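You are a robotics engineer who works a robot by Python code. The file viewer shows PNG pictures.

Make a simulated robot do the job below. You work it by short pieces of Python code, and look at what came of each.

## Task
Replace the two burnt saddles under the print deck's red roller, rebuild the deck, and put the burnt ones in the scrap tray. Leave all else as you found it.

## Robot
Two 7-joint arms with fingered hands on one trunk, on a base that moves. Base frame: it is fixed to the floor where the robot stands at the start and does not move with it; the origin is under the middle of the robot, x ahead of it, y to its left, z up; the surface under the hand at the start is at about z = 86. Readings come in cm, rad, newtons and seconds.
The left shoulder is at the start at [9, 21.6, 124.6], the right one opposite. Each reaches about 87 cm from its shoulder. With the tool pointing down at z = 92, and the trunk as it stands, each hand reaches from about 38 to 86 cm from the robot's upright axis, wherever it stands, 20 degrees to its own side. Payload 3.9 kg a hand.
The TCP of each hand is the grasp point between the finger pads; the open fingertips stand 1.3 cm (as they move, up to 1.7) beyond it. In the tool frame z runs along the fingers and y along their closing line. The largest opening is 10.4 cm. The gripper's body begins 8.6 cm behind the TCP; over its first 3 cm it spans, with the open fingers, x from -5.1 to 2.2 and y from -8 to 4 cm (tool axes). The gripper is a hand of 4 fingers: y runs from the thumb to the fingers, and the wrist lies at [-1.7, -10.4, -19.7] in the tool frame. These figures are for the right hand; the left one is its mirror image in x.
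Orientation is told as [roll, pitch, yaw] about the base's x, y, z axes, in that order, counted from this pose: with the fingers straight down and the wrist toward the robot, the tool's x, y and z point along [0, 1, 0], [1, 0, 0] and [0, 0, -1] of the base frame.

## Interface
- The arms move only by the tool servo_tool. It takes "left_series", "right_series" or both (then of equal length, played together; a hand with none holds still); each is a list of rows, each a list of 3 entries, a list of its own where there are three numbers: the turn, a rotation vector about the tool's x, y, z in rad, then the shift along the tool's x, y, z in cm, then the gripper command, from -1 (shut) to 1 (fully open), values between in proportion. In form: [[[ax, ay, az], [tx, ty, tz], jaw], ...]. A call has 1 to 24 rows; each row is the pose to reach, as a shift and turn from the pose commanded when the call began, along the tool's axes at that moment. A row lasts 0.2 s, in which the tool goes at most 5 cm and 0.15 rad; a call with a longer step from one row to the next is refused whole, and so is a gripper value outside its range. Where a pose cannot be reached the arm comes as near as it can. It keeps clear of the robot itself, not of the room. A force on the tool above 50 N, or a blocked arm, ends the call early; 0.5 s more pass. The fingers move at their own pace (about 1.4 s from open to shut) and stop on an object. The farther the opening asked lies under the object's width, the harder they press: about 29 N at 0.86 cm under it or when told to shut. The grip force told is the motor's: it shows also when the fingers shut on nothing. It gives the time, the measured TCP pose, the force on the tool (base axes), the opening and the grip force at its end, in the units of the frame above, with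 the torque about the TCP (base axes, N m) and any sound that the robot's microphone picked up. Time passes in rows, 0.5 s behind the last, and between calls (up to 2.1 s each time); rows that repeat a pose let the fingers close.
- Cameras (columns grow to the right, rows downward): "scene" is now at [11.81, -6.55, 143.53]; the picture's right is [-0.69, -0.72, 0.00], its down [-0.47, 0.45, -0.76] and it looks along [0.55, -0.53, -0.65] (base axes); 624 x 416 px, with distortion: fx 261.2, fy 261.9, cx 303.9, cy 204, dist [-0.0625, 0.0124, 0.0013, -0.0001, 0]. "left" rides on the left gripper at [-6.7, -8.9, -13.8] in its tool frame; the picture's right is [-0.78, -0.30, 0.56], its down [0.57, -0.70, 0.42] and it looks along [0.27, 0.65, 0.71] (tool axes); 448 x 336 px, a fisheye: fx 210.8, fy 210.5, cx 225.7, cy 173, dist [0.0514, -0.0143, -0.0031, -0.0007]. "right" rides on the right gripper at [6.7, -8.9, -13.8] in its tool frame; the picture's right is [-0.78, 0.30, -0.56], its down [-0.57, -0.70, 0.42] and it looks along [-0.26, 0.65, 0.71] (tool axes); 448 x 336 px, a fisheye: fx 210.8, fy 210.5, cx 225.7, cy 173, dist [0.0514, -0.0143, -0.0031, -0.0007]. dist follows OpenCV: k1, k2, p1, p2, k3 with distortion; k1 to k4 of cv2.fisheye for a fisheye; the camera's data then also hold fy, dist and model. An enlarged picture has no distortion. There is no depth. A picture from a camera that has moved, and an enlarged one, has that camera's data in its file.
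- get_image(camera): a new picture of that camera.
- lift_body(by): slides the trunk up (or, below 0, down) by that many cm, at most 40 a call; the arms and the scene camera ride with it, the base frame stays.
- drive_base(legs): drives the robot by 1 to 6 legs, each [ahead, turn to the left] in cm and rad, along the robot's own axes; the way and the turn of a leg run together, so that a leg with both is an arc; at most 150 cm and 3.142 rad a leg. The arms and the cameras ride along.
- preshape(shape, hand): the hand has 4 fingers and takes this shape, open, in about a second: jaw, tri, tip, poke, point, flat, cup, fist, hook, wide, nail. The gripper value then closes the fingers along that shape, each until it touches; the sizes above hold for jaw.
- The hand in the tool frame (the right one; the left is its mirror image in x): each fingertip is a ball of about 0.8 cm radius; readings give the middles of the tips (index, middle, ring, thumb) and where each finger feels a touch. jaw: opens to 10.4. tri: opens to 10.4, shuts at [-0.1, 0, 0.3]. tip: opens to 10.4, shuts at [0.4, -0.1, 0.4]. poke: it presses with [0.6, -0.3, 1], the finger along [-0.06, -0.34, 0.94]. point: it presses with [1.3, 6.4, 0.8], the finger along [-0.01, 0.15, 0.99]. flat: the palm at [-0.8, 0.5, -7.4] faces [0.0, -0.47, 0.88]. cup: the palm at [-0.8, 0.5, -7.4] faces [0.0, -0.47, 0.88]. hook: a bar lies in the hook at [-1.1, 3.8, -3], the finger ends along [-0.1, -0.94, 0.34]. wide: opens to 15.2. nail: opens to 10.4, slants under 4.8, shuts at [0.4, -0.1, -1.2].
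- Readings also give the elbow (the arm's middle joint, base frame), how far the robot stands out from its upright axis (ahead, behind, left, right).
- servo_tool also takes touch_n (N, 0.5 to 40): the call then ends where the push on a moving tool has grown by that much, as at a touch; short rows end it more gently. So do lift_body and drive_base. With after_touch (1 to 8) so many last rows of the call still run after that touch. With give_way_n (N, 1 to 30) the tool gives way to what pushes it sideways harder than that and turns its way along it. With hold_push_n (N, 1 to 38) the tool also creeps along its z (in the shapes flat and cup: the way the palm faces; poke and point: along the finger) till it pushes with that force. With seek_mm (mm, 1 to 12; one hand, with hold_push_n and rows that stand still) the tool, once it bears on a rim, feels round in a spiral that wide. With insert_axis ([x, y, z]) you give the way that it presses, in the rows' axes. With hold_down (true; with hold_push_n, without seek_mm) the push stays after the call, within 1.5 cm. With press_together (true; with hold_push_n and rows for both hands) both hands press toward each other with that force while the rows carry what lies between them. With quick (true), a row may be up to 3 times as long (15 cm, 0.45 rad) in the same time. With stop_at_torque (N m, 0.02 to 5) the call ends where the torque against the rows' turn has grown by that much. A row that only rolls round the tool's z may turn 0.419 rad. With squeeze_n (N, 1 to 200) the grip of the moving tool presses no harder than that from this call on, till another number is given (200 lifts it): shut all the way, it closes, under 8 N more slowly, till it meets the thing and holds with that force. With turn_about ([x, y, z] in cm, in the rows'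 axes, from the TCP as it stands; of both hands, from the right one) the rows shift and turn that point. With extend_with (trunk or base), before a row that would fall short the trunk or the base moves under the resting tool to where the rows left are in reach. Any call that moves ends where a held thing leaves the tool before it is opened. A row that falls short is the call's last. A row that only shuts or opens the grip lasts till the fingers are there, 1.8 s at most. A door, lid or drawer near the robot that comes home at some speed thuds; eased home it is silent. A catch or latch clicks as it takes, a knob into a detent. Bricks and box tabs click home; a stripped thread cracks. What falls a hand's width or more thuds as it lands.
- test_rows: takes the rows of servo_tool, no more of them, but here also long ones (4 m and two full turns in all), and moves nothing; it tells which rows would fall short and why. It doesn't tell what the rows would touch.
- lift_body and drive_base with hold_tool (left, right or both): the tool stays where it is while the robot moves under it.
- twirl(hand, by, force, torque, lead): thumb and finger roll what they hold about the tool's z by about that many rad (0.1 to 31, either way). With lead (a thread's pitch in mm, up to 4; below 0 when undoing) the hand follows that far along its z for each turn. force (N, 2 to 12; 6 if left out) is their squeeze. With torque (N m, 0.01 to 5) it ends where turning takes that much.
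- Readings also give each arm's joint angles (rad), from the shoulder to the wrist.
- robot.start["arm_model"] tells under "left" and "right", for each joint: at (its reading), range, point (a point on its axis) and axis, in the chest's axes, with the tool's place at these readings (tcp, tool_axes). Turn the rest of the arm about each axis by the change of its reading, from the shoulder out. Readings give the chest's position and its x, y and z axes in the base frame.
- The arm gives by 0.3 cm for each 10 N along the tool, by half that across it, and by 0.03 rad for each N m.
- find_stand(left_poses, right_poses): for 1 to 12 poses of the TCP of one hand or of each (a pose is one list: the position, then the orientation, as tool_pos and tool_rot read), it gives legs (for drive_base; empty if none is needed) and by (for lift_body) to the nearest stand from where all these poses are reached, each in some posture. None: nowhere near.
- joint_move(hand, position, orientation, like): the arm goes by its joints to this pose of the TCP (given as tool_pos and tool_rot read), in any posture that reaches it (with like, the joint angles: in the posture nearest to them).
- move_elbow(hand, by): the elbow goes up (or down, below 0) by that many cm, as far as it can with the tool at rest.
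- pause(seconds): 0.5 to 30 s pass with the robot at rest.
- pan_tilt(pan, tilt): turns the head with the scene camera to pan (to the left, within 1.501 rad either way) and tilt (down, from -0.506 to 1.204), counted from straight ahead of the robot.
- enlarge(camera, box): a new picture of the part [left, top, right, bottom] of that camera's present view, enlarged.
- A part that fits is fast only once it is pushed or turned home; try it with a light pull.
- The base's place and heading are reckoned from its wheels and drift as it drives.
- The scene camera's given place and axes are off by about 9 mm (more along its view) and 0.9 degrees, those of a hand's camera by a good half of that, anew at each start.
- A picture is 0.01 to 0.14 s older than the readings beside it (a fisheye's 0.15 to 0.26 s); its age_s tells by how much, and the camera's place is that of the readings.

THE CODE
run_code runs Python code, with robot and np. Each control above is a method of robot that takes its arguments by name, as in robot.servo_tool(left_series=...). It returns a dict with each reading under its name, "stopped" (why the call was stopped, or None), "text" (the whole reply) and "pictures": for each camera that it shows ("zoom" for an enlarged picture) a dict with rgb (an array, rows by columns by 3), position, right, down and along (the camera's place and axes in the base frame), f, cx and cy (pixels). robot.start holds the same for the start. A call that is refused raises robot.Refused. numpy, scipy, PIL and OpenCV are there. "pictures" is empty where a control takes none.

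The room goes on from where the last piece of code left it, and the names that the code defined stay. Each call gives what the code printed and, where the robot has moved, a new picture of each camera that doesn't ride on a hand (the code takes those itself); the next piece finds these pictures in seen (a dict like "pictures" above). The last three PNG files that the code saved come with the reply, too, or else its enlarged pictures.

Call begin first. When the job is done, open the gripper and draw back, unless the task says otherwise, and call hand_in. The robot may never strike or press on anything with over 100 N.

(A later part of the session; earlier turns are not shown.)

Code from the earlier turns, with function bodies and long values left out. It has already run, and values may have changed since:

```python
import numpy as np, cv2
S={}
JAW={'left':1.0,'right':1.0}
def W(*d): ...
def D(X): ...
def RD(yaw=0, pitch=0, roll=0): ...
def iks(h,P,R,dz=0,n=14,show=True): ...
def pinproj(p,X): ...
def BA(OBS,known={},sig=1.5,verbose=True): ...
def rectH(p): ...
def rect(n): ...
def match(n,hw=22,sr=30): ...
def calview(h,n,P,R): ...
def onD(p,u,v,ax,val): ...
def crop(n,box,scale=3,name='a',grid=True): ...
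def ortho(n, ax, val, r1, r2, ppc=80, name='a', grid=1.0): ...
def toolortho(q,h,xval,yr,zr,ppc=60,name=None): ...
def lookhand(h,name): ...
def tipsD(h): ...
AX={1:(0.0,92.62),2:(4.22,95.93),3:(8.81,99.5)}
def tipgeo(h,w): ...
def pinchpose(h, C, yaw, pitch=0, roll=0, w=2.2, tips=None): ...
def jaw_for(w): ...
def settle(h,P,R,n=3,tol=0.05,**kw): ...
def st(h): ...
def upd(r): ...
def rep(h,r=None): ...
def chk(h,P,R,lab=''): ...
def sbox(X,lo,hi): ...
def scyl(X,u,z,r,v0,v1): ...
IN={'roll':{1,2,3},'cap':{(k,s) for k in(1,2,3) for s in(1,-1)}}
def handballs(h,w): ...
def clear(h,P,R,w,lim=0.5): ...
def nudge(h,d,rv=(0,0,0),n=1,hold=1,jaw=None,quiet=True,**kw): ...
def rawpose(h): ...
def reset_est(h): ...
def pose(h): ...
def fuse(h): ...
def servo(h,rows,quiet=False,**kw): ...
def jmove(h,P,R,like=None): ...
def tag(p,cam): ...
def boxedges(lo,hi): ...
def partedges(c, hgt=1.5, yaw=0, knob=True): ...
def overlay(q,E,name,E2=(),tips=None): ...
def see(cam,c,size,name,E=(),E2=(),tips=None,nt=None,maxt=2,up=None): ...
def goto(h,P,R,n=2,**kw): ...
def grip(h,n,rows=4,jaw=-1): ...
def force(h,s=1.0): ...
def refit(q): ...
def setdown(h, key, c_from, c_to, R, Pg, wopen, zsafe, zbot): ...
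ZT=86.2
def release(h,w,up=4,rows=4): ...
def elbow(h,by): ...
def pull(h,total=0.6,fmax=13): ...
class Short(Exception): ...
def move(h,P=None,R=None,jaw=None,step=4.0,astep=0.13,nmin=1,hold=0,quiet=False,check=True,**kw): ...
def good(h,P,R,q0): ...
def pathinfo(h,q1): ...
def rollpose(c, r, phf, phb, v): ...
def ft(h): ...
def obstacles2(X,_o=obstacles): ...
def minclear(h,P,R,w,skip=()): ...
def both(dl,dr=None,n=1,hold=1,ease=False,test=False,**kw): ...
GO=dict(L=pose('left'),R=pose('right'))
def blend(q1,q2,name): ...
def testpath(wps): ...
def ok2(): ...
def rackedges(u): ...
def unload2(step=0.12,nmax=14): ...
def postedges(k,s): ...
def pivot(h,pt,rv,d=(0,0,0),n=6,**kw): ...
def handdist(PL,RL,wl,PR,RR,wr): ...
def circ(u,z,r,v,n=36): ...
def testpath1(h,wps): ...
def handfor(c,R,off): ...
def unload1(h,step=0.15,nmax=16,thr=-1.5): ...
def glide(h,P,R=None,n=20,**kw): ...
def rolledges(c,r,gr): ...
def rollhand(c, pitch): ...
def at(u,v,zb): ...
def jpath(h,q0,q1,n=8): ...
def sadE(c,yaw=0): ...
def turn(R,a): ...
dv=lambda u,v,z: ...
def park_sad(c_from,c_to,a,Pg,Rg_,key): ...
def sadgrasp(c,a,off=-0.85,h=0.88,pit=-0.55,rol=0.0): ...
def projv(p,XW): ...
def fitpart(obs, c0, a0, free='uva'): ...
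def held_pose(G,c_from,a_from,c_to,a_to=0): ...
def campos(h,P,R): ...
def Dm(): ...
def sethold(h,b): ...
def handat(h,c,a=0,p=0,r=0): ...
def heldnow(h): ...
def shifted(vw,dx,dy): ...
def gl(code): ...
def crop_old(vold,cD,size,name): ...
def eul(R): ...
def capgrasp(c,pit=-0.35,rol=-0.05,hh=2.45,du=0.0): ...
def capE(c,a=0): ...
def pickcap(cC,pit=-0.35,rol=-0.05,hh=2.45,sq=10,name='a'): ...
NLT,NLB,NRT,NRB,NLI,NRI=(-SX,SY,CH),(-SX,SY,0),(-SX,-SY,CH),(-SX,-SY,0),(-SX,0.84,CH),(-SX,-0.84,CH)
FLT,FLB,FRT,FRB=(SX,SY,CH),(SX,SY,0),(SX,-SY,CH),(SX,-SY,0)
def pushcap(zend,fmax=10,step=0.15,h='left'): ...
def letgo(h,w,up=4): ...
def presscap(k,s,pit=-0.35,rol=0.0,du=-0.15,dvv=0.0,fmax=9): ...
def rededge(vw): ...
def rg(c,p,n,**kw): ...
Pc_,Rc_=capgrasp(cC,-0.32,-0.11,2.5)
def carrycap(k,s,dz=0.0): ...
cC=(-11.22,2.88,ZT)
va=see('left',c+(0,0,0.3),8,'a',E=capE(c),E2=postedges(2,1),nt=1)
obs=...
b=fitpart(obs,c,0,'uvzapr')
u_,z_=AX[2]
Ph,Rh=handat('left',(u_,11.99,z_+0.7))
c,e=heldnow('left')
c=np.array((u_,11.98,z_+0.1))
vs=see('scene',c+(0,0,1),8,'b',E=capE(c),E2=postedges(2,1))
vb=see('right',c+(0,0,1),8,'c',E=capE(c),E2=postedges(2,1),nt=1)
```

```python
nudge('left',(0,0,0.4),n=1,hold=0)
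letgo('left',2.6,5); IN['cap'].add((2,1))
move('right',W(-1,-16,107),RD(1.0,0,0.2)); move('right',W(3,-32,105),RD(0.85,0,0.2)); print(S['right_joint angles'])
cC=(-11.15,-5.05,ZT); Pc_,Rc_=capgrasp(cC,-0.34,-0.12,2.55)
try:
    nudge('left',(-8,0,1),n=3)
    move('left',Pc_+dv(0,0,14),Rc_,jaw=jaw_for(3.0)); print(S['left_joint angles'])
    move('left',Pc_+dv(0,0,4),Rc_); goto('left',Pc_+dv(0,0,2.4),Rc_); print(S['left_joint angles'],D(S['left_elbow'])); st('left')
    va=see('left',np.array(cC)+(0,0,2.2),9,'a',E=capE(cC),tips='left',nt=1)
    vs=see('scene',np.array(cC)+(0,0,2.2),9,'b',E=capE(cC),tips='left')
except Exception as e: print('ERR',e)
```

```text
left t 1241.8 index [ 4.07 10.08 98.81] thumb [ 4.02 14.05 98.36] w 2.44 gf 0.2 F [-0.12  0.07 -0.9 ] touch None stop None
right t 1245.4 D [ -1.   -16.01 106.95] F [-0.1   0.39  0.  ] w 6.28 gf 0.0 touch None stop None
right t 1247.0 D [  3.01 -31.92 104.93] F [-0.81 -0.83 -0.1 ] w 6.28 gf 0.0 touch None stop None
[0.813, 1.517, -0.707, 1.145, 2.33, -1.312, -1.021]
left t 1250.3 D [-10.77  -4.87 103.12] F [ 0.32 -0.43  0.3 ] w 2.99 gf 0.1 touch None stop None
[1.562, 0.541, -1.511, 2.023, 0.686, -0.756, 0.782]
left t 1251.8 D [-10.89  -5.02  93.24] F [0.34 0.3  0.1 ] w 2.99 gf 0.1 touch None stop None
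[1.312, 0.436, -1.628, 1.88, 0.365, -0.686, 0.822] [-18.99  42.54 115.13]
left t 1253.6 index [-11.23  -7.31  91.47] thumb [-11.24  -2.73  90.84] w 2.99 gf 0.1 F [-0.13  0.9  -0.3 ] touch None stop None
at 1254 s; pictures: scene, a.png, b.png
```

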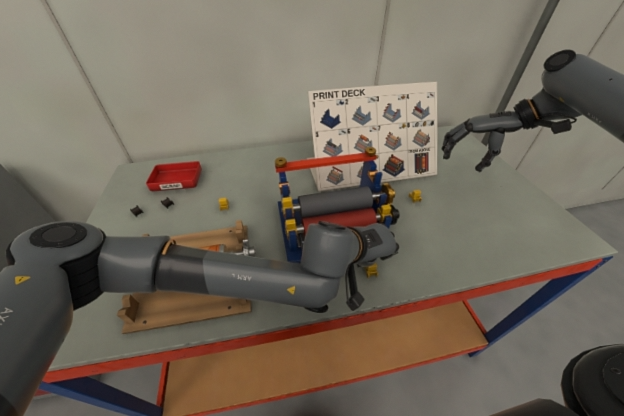

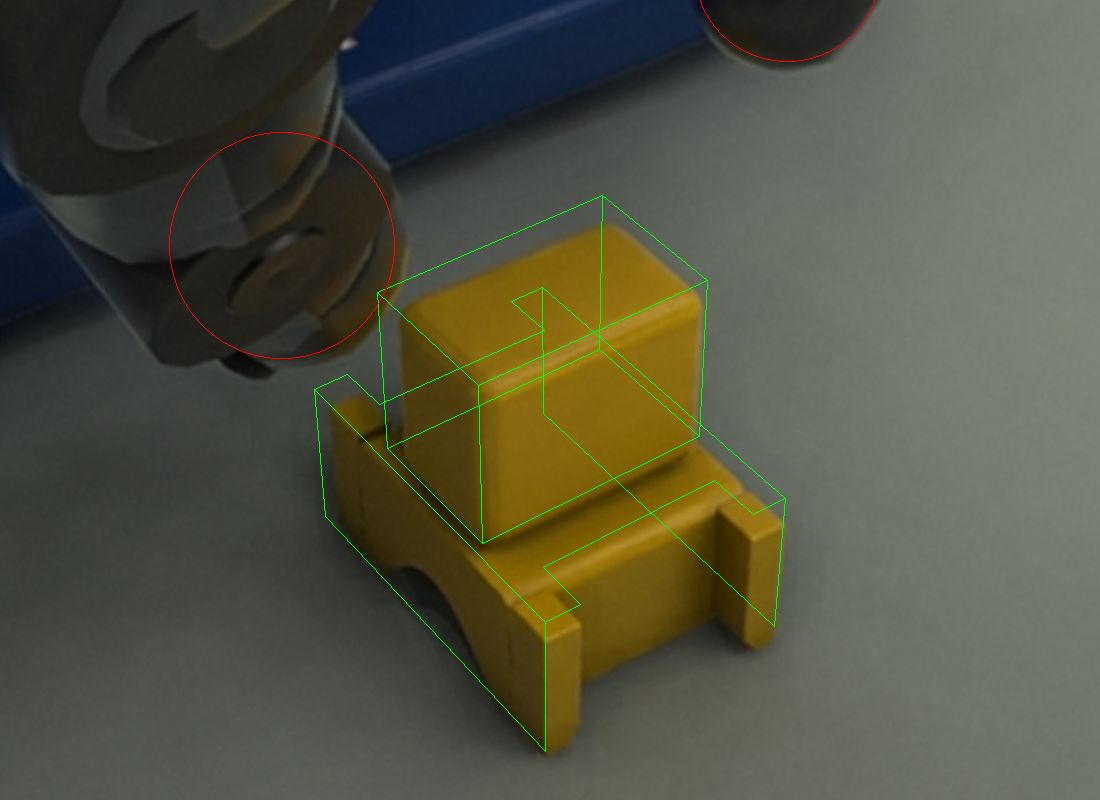

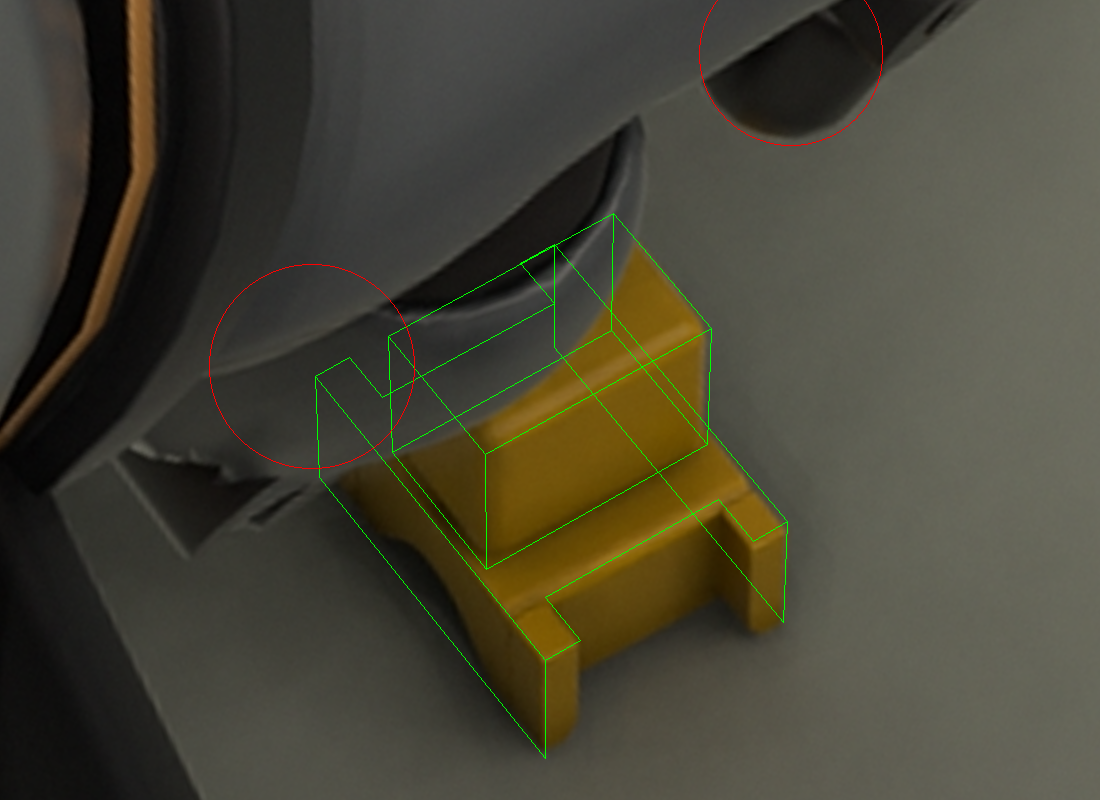

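```python
cC=(-11.2,-5.05,ZT)
va=pickcap(cC,-0.34,-0.12,2.55)
u_,z_=AX[2]
c,e=heldnow('left'); sethold('left',dict(u=c[0]+0.18,v=c[1]-0.04,z=c[2]-0.22,a=-0.03,p=-0.01,r=0))
nudge('left',(0,0,z_+5.3-c[2]),n=6)
Ph,Rh=handat('left',(u_-2.0,-11.98,z_+5.2)); move('left',Ph,Rh,step=2.5)
Ph,Rh=handat('left',(u_-0.25,-11.93,z_+3.1)); move('left',Ph+dv(0,0,1.5),Rh,step=2); goto('left',Ph,Rh); st('left'); print(eul(Rh),S['left_joint angles'])
c,e=heldnow('left')
move('right',W(1,-30,105),RD(0.8,0,0.2)); print(S['right_joint angles'])
va=see('left',c+(0,0,-0.2),8,'b',E=capE(c),E2=postedges(2,-1),nt=1)
vb=see('right',c+(0,0,-0.2),8,'c',E=capE(c),E2=postedges(2,-1),nt=1)
```

```text
[-10.92  -4.92  89.18] [ 0.76 -0.52  0.7 ] [-0.01  0.06 -0.03] 2.99 0.0 
left t 1258.1 index [-11.27  -6.65  88.97] thumb [-11.    -3.23  88.63] w 1.92 gf 10.4 F [-0.53  0.07  0.1 ] touch [[-0.52, 0.98, 0.3], None, None, [-0.09, -1.13, 0.29]] stop None
left t 1259.3 index [-11.27  -6.63  90.46] thumb [-11.01  -3.22  90.12] w 1.96 gf 10.2 F [-0.49  0.29  0.1 ] touch [[-0.56, 1.05, 0.27], None, None, [-0.06, -1.09, 0.33]] stop None
left t 1263.0 D [  2.3  -11.84 104.35] F [ 0.17 -0.26 -0.1 ] w 1.96 gf 9.9 touch [[-0.7, 0.98, 0.26], None, None, [-0.13, -1.23, 0.29]] stop None
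left t 1264.2 D [  4.11 -11.78 103.66] F [-0.17  0.26 -0.8 ] w 1.96 gf 10.6 touch [[-0.63, 0.97, 0.34], None, None, [-0.19, -1.11, 0.33]] stop None
left t 1265.6 index [  3.82 -13.5  102.03] thumb [  3.81 -10.12 101.69] w 1.96 gf 9.7 F [0.13 1.07 0.1 ] touch [[-0.69, 1.04, 0.32], None, None, [-0.22, -1.15, 0.38]] stop None
[-1.34 -0.33 -0.14] [1.688, 0.197, -1.545, 1.278, 1.208, -0.506, 0.295]
right t 1267.0 D [  1.   -29.97 105.01] F [0.45 1.05 1.3 ] w 6.28 gf 0.0 touch None stop None
[0.81, 1.682, -0.796, 1.356, 2.445, -1.185, -0.937]
at 1267 s; pictures: scene, a.png, b.png, c.png
```

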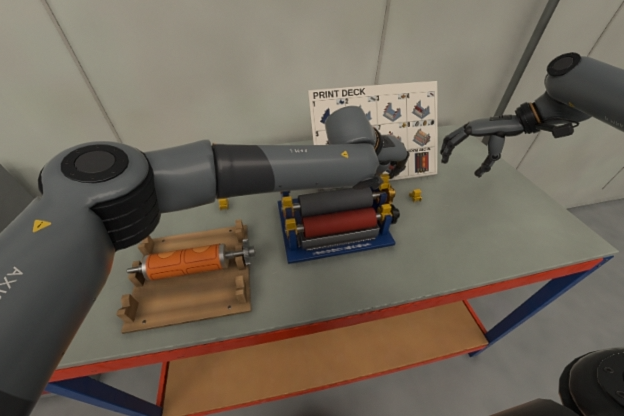

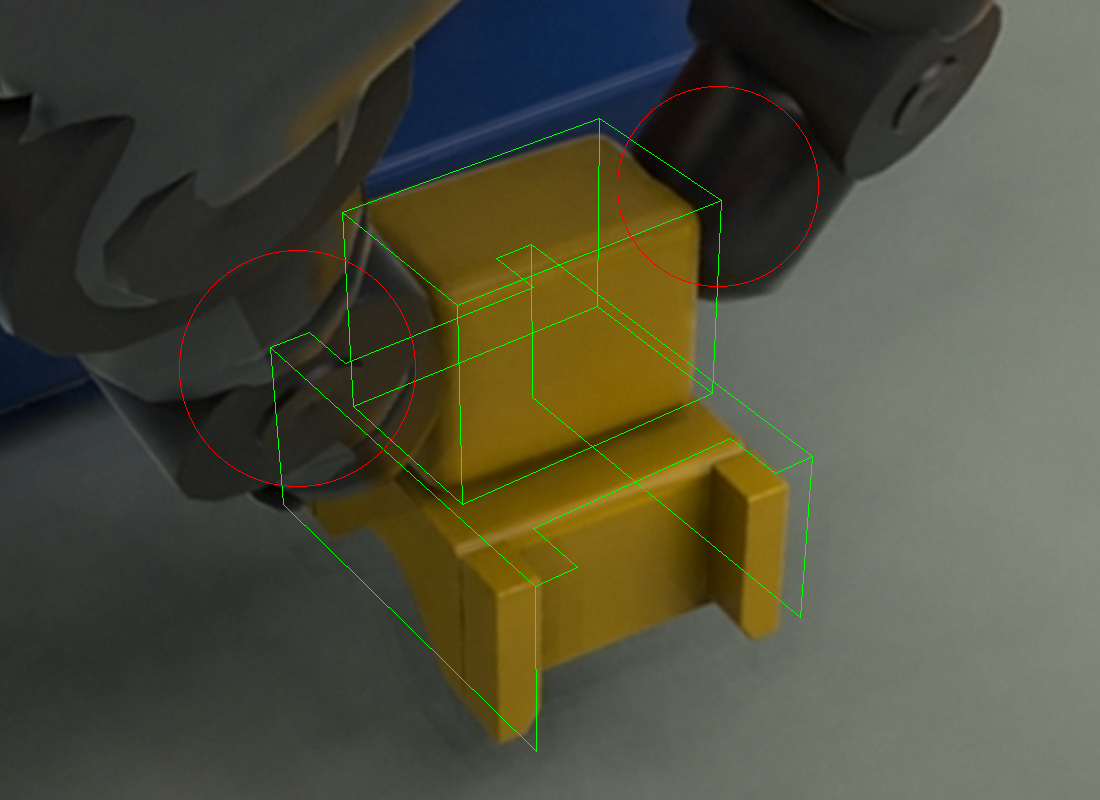

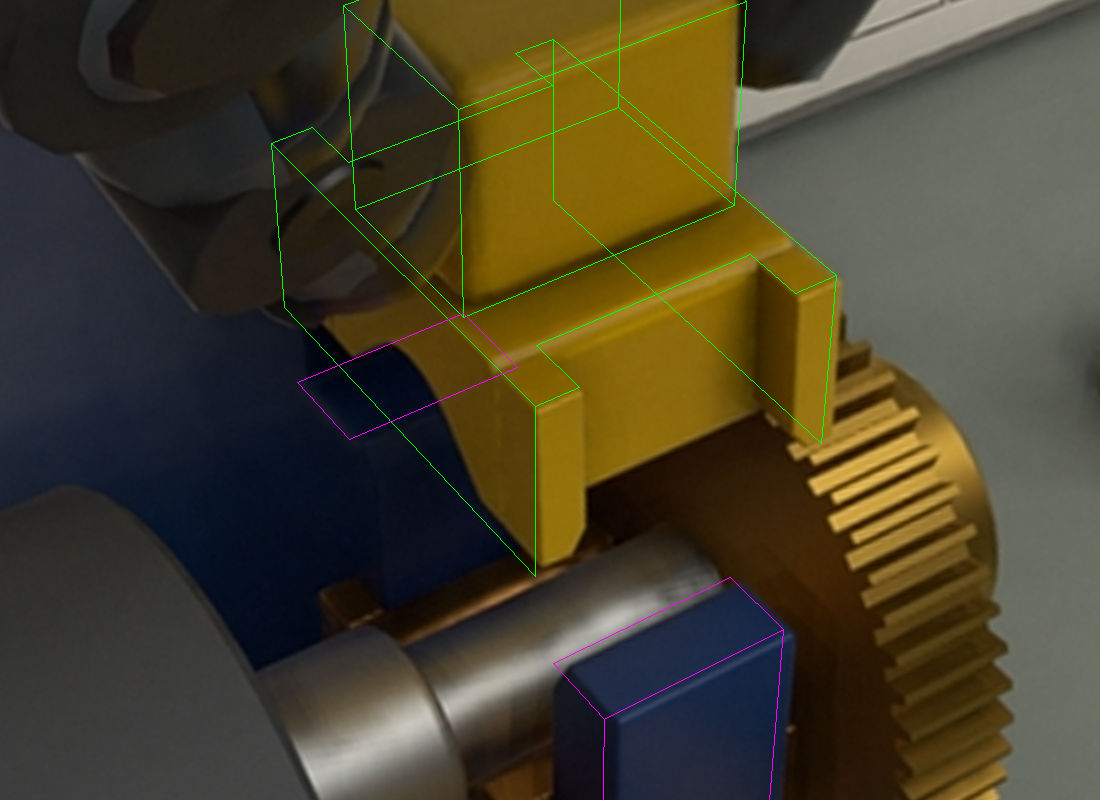

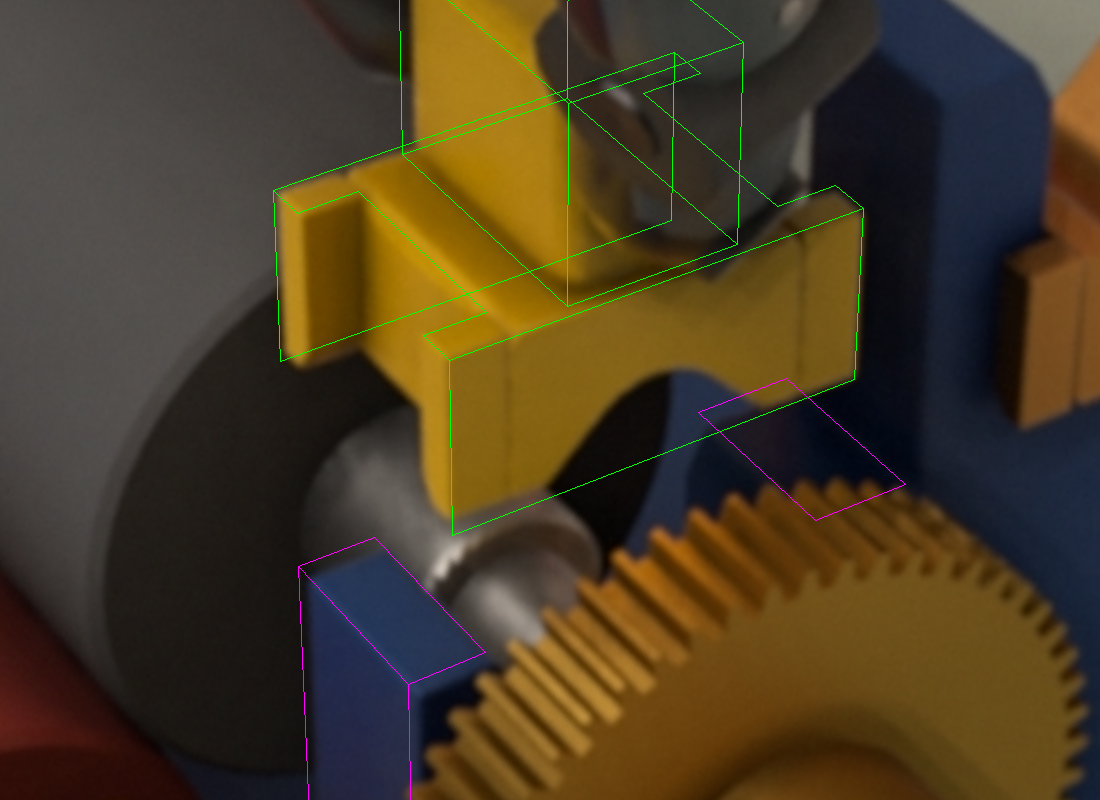

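```python
obs=[(shifted(va,11,4),m,p) for m,p in ((NLT,(537,407)),(NLB,(538,568)),(NRT,(842,279)),(NRB,(830,438)),(NRI,(800,297)),(NLI,(582,390)))]
obs+=[(shifted(vb,8,11),m,p) for m,p in ((NLT,(280,196)),(NLB,(285,358)),(NRT,(448,358)),(NRB,(451,519)),(FRT,(861,208)),(FRB,(853,371)))]
b=fitpart(obs,c,0,'uvzapr'); sethold('left',b)
Ph,Rh=handat('left',(u_,-11.98,z_+3.0)); goto('left',Ph,Rh,n=2)
Ph,Rh=handat('left',(u_,-11.98,z_+1.9)); glide('left',Ph,Rh,n=7,touch_n=2.2); print(S['stopped'])
if not S['stopped']:
    Ph,Rh=handat('left',(u_,-11.98,z_+0.75)); glide('left',Ph,Rh,n=14,touch_n=2.0); print(S['stopped'])
c,e=heldnow('left'); print(c,e); st('left')
va=see('left',c+(0,0,1),8,'b',E=capE(c),E2=postedges(2,-1),nt=1)
vb=see('right',c+(0,0,1),8,'c',E=capE(c),E2=postedges(2,-1),nt=1)
```

```text
{'u': 3.98, 'v': -11.895, 'z': 99.155, 'a': -0.018, 'p': -0.01, 'r': -0.012} rms 3.3
[  4.42 -11.9  100.9 ] [-0.34 -0.3  -0.5 ] [-0.   -0.03  0.01] 1.99 9.8 
None
left t 1272.9 D [  4.38 -11.89  99.83] F [0.41 0.01 0.6 ] w 1.75 gf 9.5 touch [[-0.74, 1.07, 0.54], None, None, [-0.18, -1.14, 0.29]] stop stopped in row 13 (left hand): the force on the tool changed by as much as was asked; the commanded pose now lies on the row's line, as far along as the tool got
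[  4.38 -11.89  99.83] [0.41 0.01 0.6 ] [ 0.02 -0.03 -0.03] 1.75 9.5 stopped in row 13 (left hand): the force on the tool changed by as much as was asked; the commanded pose now lies on the row's line, as far along as the tool got
stopped in row 13 (left hand): the force on the tool changed by as much as was asked; the commanded pose now lies on the row's line, as far along as the tool got
[  4.19 -11.97  96.75] [0. 0. 0.]
left t 1272.9 index [  4.1  -13.61  99.6 ] thumb [  4.03 -10.34  99.3 ] w 1.75 gf 9.5 F [0.41 0.01 0.6 ] touch [[-0.74, 1.07, 0.54], None, None, [-0.18, -1.14, 0.29]] stop stopped in row 13 (left hand): the force on the tool changed by as much as was asked; the commanded pose now lies on the row's line, as far along as the tool got
at 1273 s; pictures: scene, b.png, c.png
```

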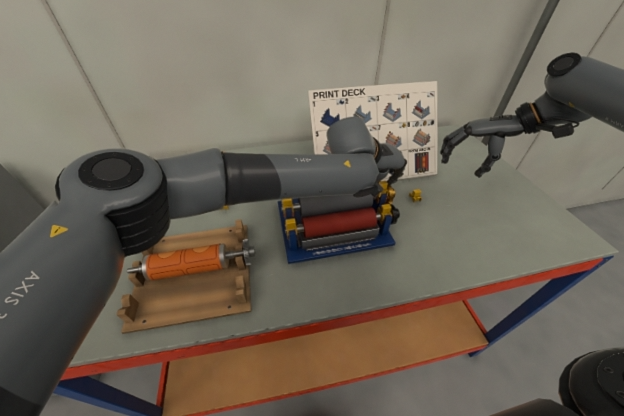

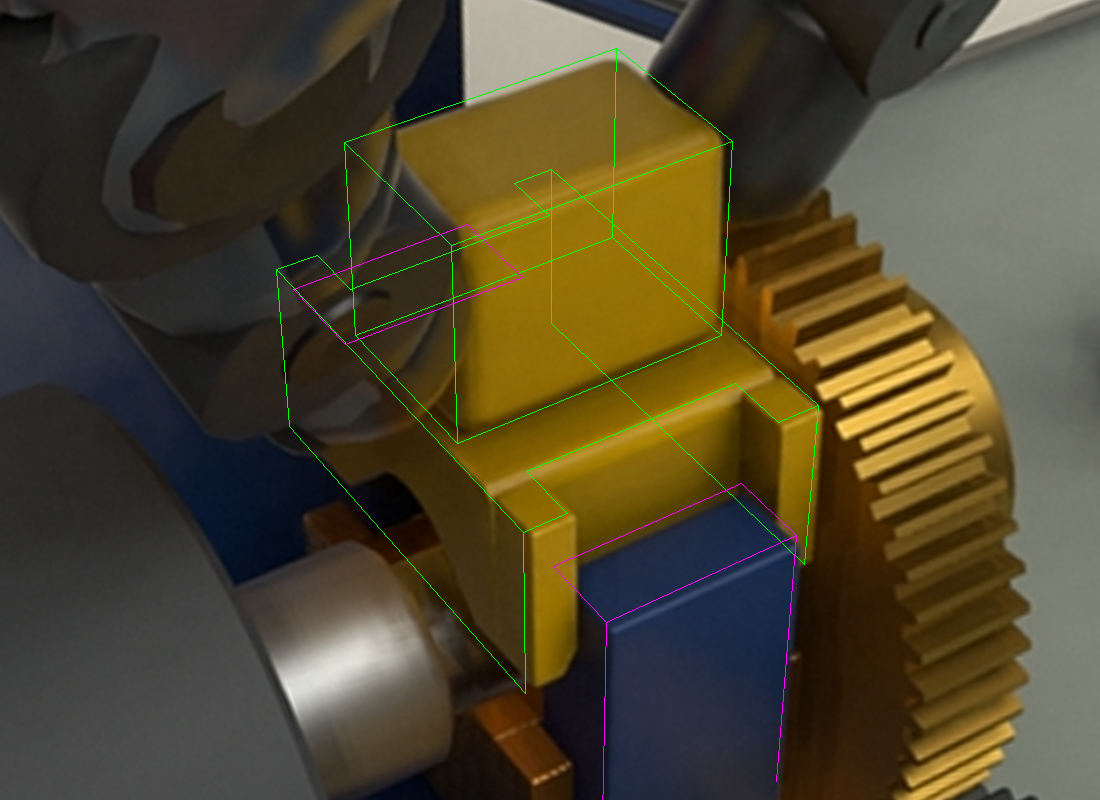

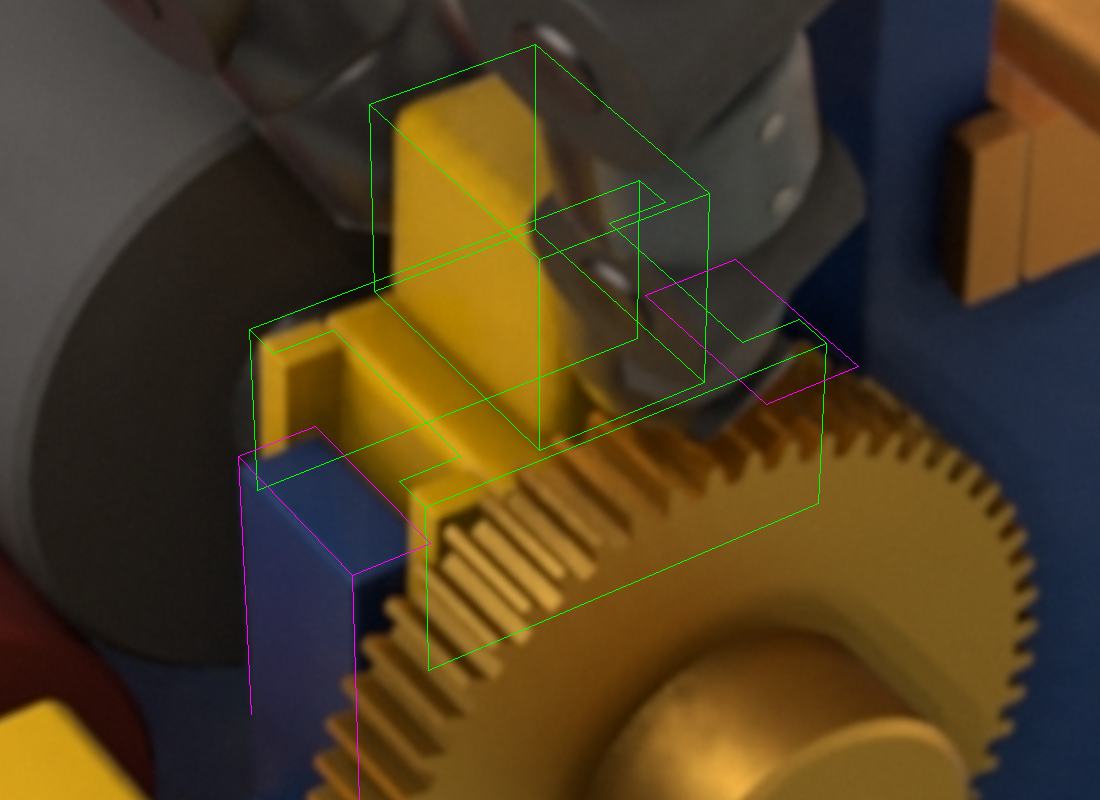

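```python
nudge('left',(0,0,0.13),n=1,hold=0)
letgo('left',2.6,2.5); IN['cap'].add((2,-1))
c=np.array((u_,-11.98,z_+0.1))
va=see('left',c+(0,0,1.5),8,'a',E=capE(c),E2=postedges(2,-1),nt=1)
presscap(2,-1,du=-0.1,dvv=0.1,fmax=6)
va=see('left',c+(0,0,1.5),8,'b',E=capE(c),E2=postedges(2,-1),nt=1)
```

```text
left t 1275.0 index [  4.26 -14.13  99.66] thumb [ 4.07 -9.83 99.24] w 2.52 gf 0.1 F [-0.29 -0.08 -0.7 ] touch None stop None
left t 1279.0 index [  4.   -12.47 101.85] thumb [  4.46 -11.23 101.98] w 0.0 gf 5.0 F [-0.3   0.75 -0.8 ] touch None stop None
left t 1282.6 index [  3.89 -12.28 100.83] thumb [  4.39 -11.21 101.06] w 0.0 gf 5.3 F [-0.31 -0.39  1.4 ] touch None stop None
left t 1284.9 index [  3.83 -12.5   99.88] thumb [  4.41 -11.48 100.37] w 0.0 gf 5.4 F [ 0.27 -0.24  0.1 ] touch None stop None
   !! heard: snap
[  4.24 -12.19 100.62] [-0.17 -0.15  5.1 ]
[  4.23 -12.16 100.62] [ 1.13 -1.15  4.4 ]
[  4.23 -12.15 100.62] [ 0.55 -1.72  6.  ]
[  4.23 -12.15 100.62] [ 1.18 -0.93  8.8 ]
at 1288 s; pictures: scene, a.png, b.png
```

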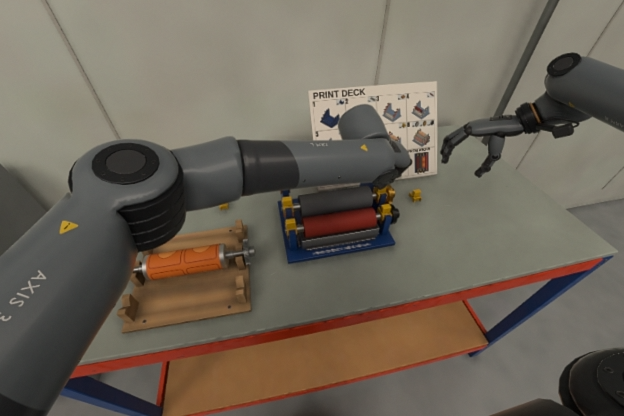

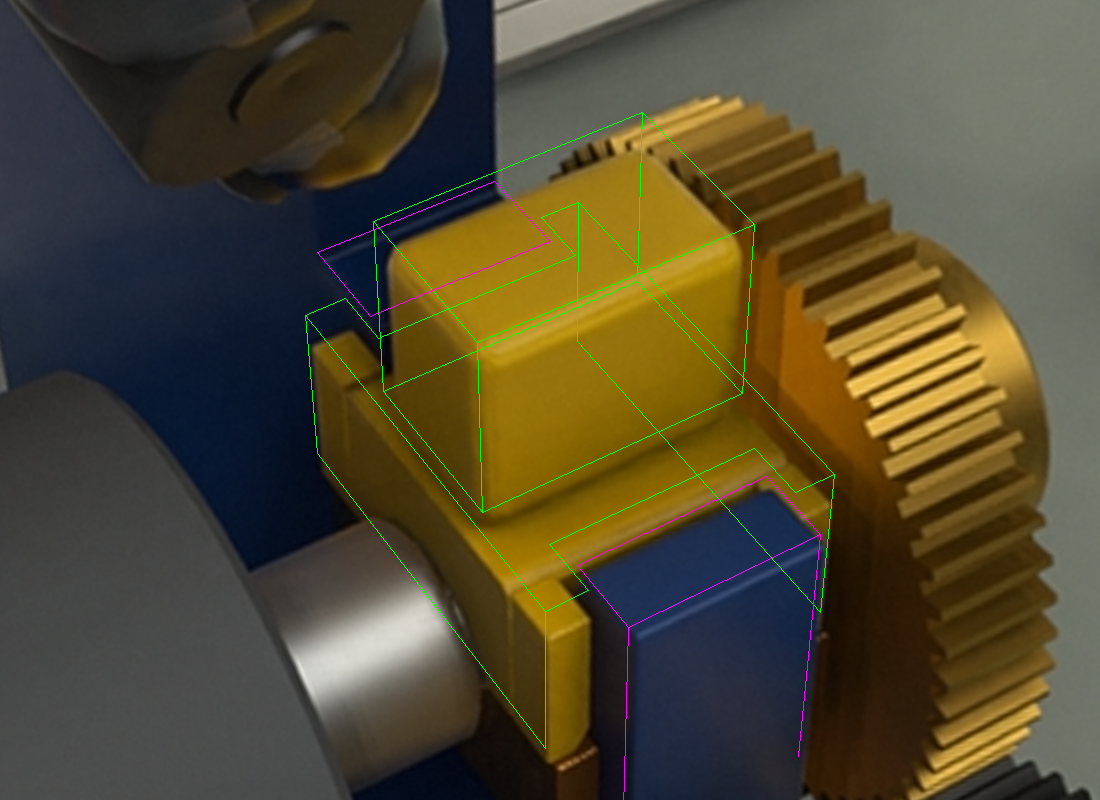

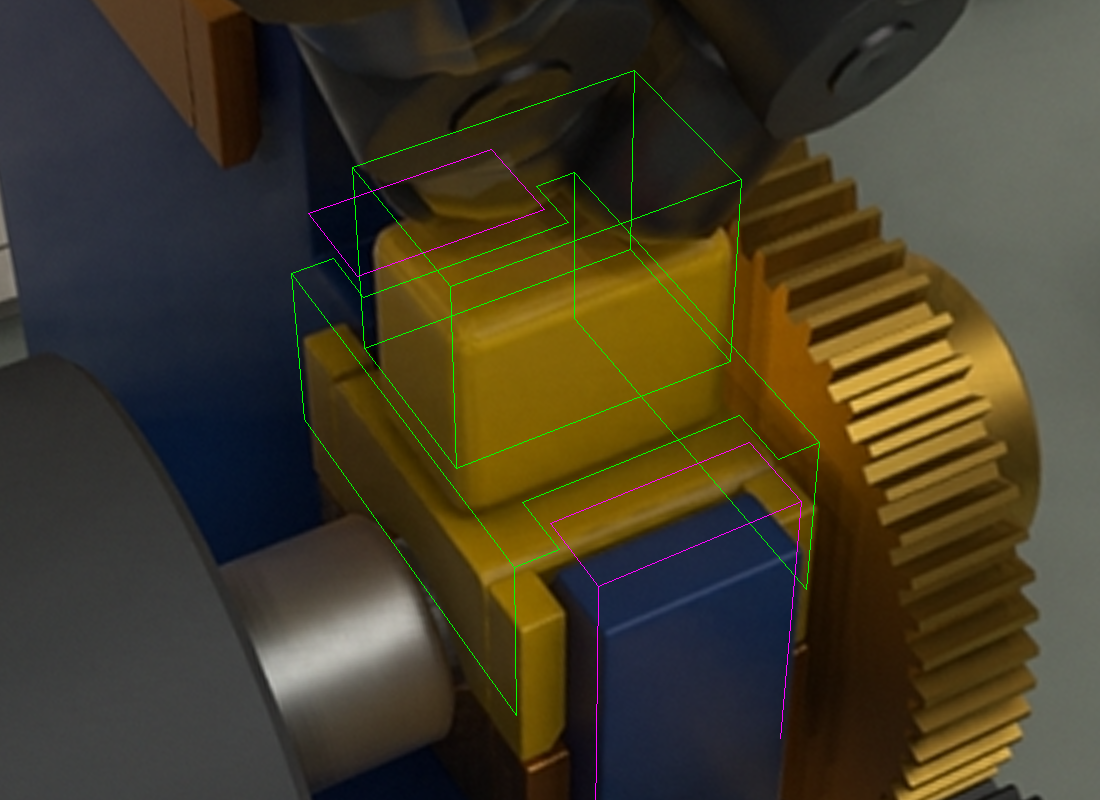

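```python
nudge('left',(0,0,3),n=4); upd(robot.pause(seconds=0.5)); reset_est('left')
nudge('left',(-5,0,4),n=3,jaw=jaw_for(2.8))
move('left',W(-3,12,109),RD(-1.1,-0.3,0)); print(S['left_joint angles'])
move('left',W(2,36,108),RD(-0.6,-0.25,0)); print(S['left_joint angles'])
move('left',W(2,58,104),RD(-0.3,-0.2,0)); print(S['left_joint angles'])
for k,g in GO.items():
    try: print(k,D(g[0]),eul(g[1]))
    except Exception as e: print(k,type(g),g)
co=np.array((-2.95,36.9,90.35)); Eo=rolledges(co,3.0,3.0)+circ(co[0],co[2],0.85,co[1]+10.7)+circ(co[0],co[2],0.85,co[1]-10.7)+circ(co[0],co[2],3.0,co[1]-14.3)+circ(co[0],co[2],1.3,co[1]-15.7)
va=see('scene',(-2.95,47.5,90.4),10,'a',E=Eo,E2=rackedges(-2.95))
vb=see('scene',(-2.95,23.5,90.4),10,'b',E=Eo,E2=rackedges(-2.95))
vl=see('left',(-2.95,47.5,90.4),10,'c',E=Eo,E2=rackedges(-2.95),nt=1)
iks('left',*GO['Lr']); iks('right',*GO['Rr']); iks('left',*GO['L']); iks('right',*GO['R']); print(S['right_joint angles'])
```

```text
left t 1292.9 D [ -2.96  12.23 109.22] F [0.41 0.01 0.  ] w 2.61 gf 0.0 touch None stop None
[1.717, 1.058, -1.532, 2.204, 1.087, -0.723, 0.618]
left t 1295.5 D [  2.    35.96 107.95] F [ 0.82  0.01 -0.2 ] w 2.61 gf 0.1 touch None stop None
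[1.545, 1.62, -1.573, 2.272, 1.103, -0.588, 0.646]
left t 1297.2 D [  1.92  57.99 103.95] F [ 0.01 -0.41  0.7 ] w 2.61 gf 0.0 touch None stop None
[1.388, 1.887, -1.599, 2.049, 1.52, -0.431, 0.225]
L [ 8.75 10.45 99.56] [ 0.17 -0.28 -0.15]
R [  8.78 -15.6   99.47] [-0.14 -0.17  0.2 ]
Lr [-3.05 47.33 90.47] [ 0.17 -0.28 -0.15]
Rr [-3.1  21.41 90.48] [-0.14 -0.17  0.2 ]
   [ 0.25  1.58 -0.53  2.09 -2.51  0.65 -1.81] margin 0.35 elbow [-44.35  67.85 120.12]
   [-0.09  1.29 -0.44  2.22  0.18 -0.78  1.41] margin 0.30 elbow [-48.67  66.59 110.98]
   [-0.17  0.75 -0.18  2.22  0.24 -0.99  0.83] margin 0.29 elbow [-51.48  58.27  98.66]
   [-0.05 -0.04  0.47  2.11 -2.74  1.23  2.91] margin 0.09 elbow [-47.91  39.32  91.29]
   [ 0.35  0.2  -0.88  1.93 -0.26 -1.5   1.26] margin 0.51 elbow [-35.57  -7.97  93.86]
   [ 1.72  0.65 -1.79  1.87 -2.37  1.14 -0.96] margin 0.49 elbow [-17.69 -10.02 128.01]
   [-0.04 -0.38 -0.62  1.83 -0.69 -1.26  0.72] margin 0.02 elbow [-46.58   6.86  94.06]
   [ 1.84  0.54 -1.74  1.46 -2.17  1.03 -1.28] margin 0.69 elbow [-19.12  40.76 130.93]
   [ 0.92  0.29 -0.97  1.63  0.09 -1.47  1.45] margin 0.53 elbow [-23.28  41.55 104.94]
   [ 0.34  0.54  0.06  1.89  0.49 -1.39  0.47] margin 0.61 elbow [-34.62 -19.33  98.14]
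   [ 0.33  1.15 -0.31  1.93  0.8  -1.03  0.91] margin 0.58 elbow [-37.45 -30.73 109.78]
   [ 0.95  1.58 -1.07  1.63 -1.74  0.62 -2.43] margin 0.57 elbow [-35.76 -32.22 124.17]
   [ 1.92 -0.24  2.39  1.94  2.47  1.15  1.73] margin 0.16 elbow [-21.17  10.45 125.54]
[0.806, 1.682, -0.796, 1.356, 2.447, -1.182, -0.939]
at 1297 s; pictures: scene, a.png, b.png, c.png
```

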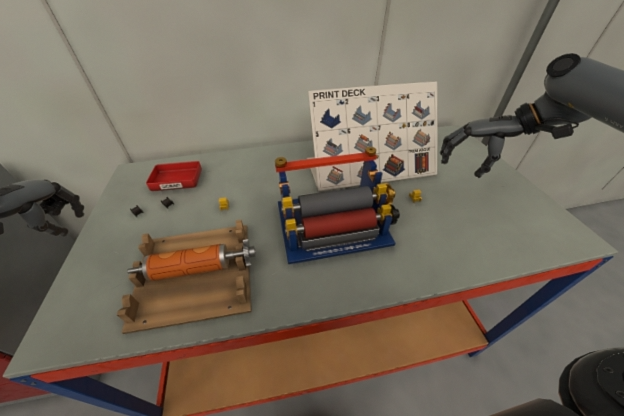

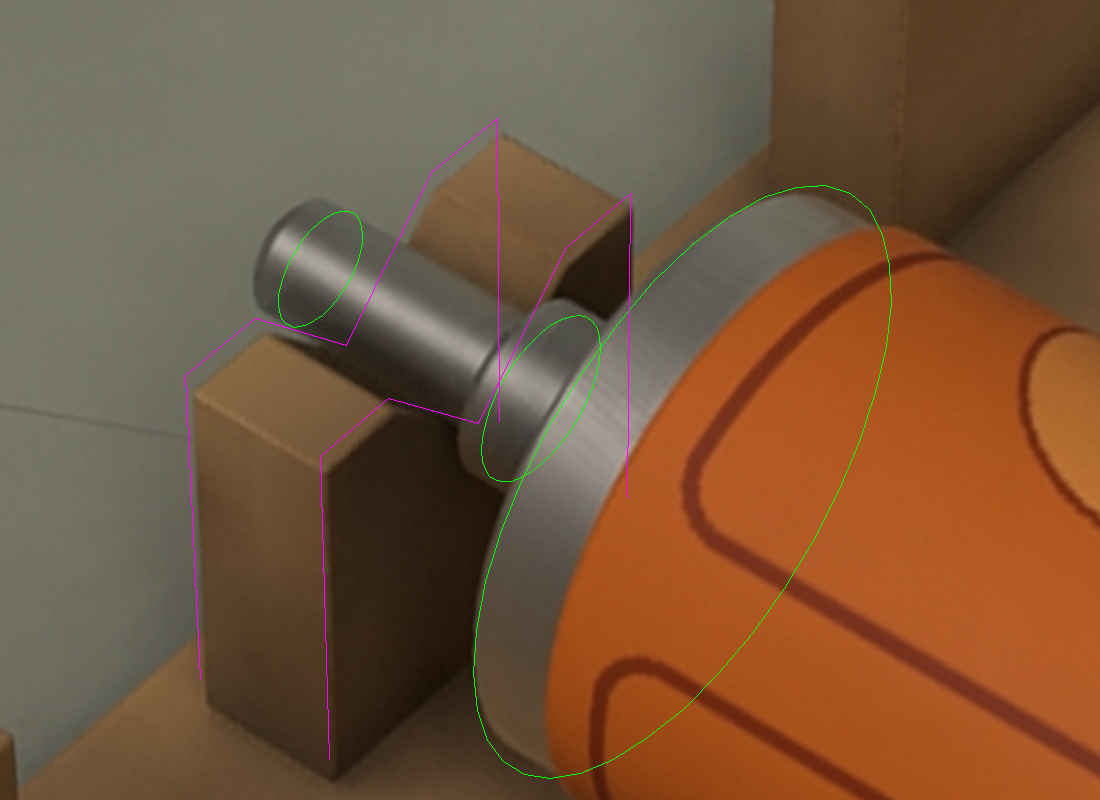

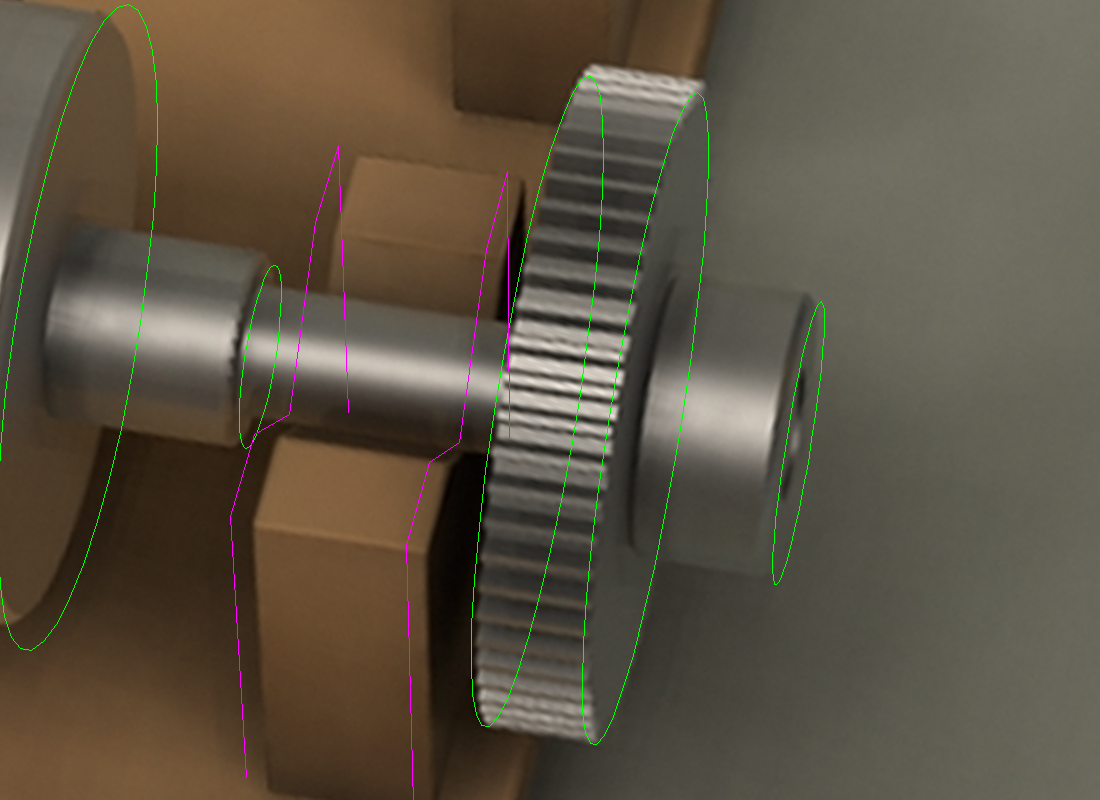

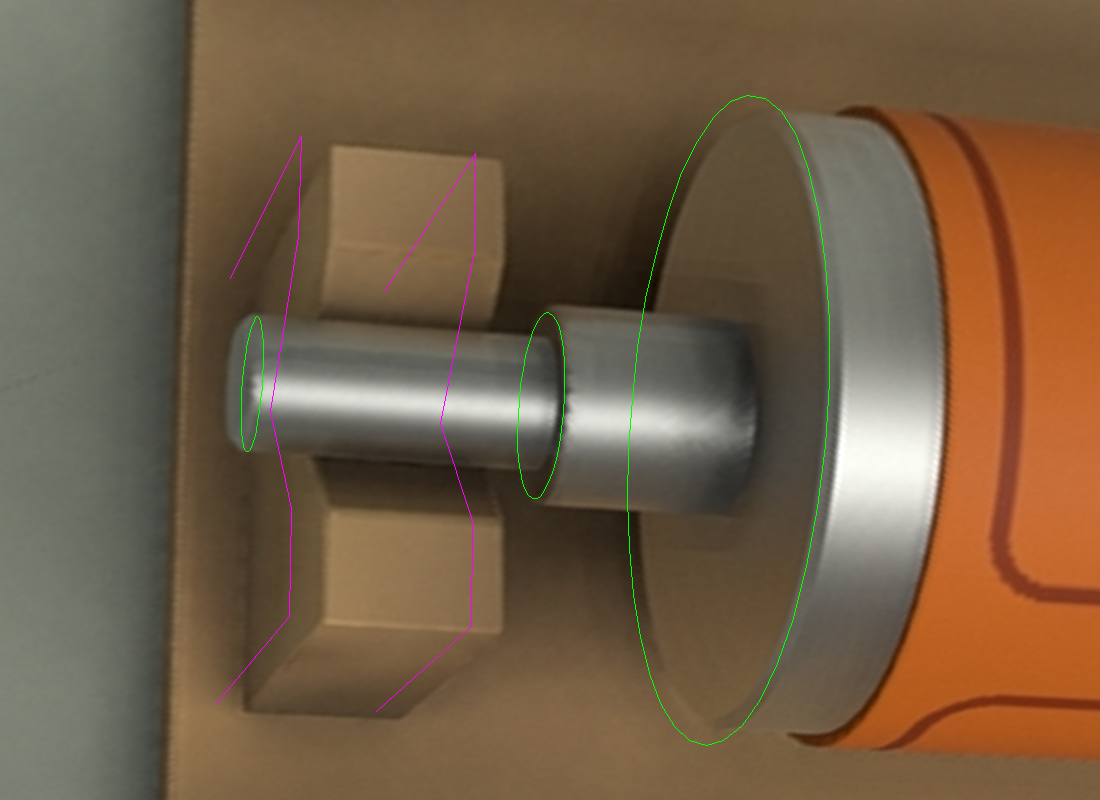

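```python
upd(robot.preshape(shape='tip',hand='right')); JAW['right']=1
servo('right',[[[0,0,0],[0,0,0],jaw_for(3.5)]]*6,quiet=True,squeeze_n=16); st('right')
PL,RL=pinchpose('left',(-2.97,36.9+9.95,90.35-0.08),-0.06,-0.25,-0.15,w=1.7)[:2]
PR,RR_=pinchpose('right',(-2.97,36.95-15.18,90.35-0.1),0.06,-0.15,0.2,w=2.6)[:2]
print(D(PL),eul(RL),D(PR),eul(RR_))
try:
    move('right',W(-4,-20,107),RD(0.2,-0.1,0.1)); print(S['right_joint angles'])
    move('right',W(-5,0,106),RR_,step=3); print(S['right_joint angles'],D(S['right_elbow']))
    move('right',W(-4,20,104),RR_,step=3); print(S['right_joint angles'],D(S['right_elbow']))
    move('right',PR+dv(0,-0.35,5),RR_,step=3); print(S['right_joint angles'],D(S['right_elbow']))
    move('left',PL+dv(0,0.5,10),RL,jaw=jaw_for(2.4)); move('left',PL+dv(0,0.1,4.5),RL); print(S['left_joint angles'],D(S['left_elbow']))
    goto('left',PL+dv(0,0.05,2.6),RL); goto('right',PR+dv(0,-0.35,3),RR_)
except Exception as e: print('ERR',str(e)[:400])
st('left'); st('right')
vl=see('left',(-2.95,47,91.5),10,'a',E=Eo,tips='left',nt=1)
vr=see('right',(-2.95,22,91.5),10,'b',E=Eo,tips='right',nt=1)
```

```text
right t 1301.4 index [  2.07 -27.54 105.03] thumb [ -0.85 -31.71 104.34] w 3.49 gf 0.1 F [ 0.93 -0.38 -0.2 ] touch None stop None
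[-3.12 47.27 90.5 ] [ 0.17 -0.28 -0.15] [-3.08 21.29 90.47] [-0.14 -0.17  0.2 ]
right t 1303.1 D [ -3.91 -19.99 106.98] F [ 0.66 -0.14  0.3 ] w 3.49 gf 0.1 touch None stop None
[0.503, 2.253, -0.674, 2.272, 1.864, -0.379, 0.349]
right t 1305.1 D [ -5.07  -0.17 106.13] F [-0.48 -0.54  1.1 ] w 3.49 gf 0.0 touch None stop None
[-0.354, 2.323, 0.276, 2.512, 0.806, -0.684, 2.049] [-40.88 -26.25 138.76]
ERR right hand would fall short: row 3, 4 (row 3: joint 1, 2 at its end (1 is at the shoulder); short by 2.9 cm and 0.0 rad; another posture of the arm reaches the last pose; with extend_with the robot looks for a place from which the rows are in reach)
right fingertips at the last pose, as now bent (base frame): [[44.1, -32.6, 104.1], [39.8, -34.1, 108.1], [38.5, -35.7, 108.4], [39.2, -31.4, 103.3]][
left t 1305.1 index [  3.58  56.43 103.9 ] thumb [ -0.13  58.63 103.19] w 2.61 gf 0.0 F [ 0.2  -0.36 -0.5 ] touch None stop None
right t 1305.1 index [ -2.49   0.37 106.22] thumb [ -7.57   0.38 105.48] w 3.49 gf 0.0 F [-0.48 -0.54  1.1 ] touch None stop None
at 1305 s; pictures: scene, a.png, b.png
```

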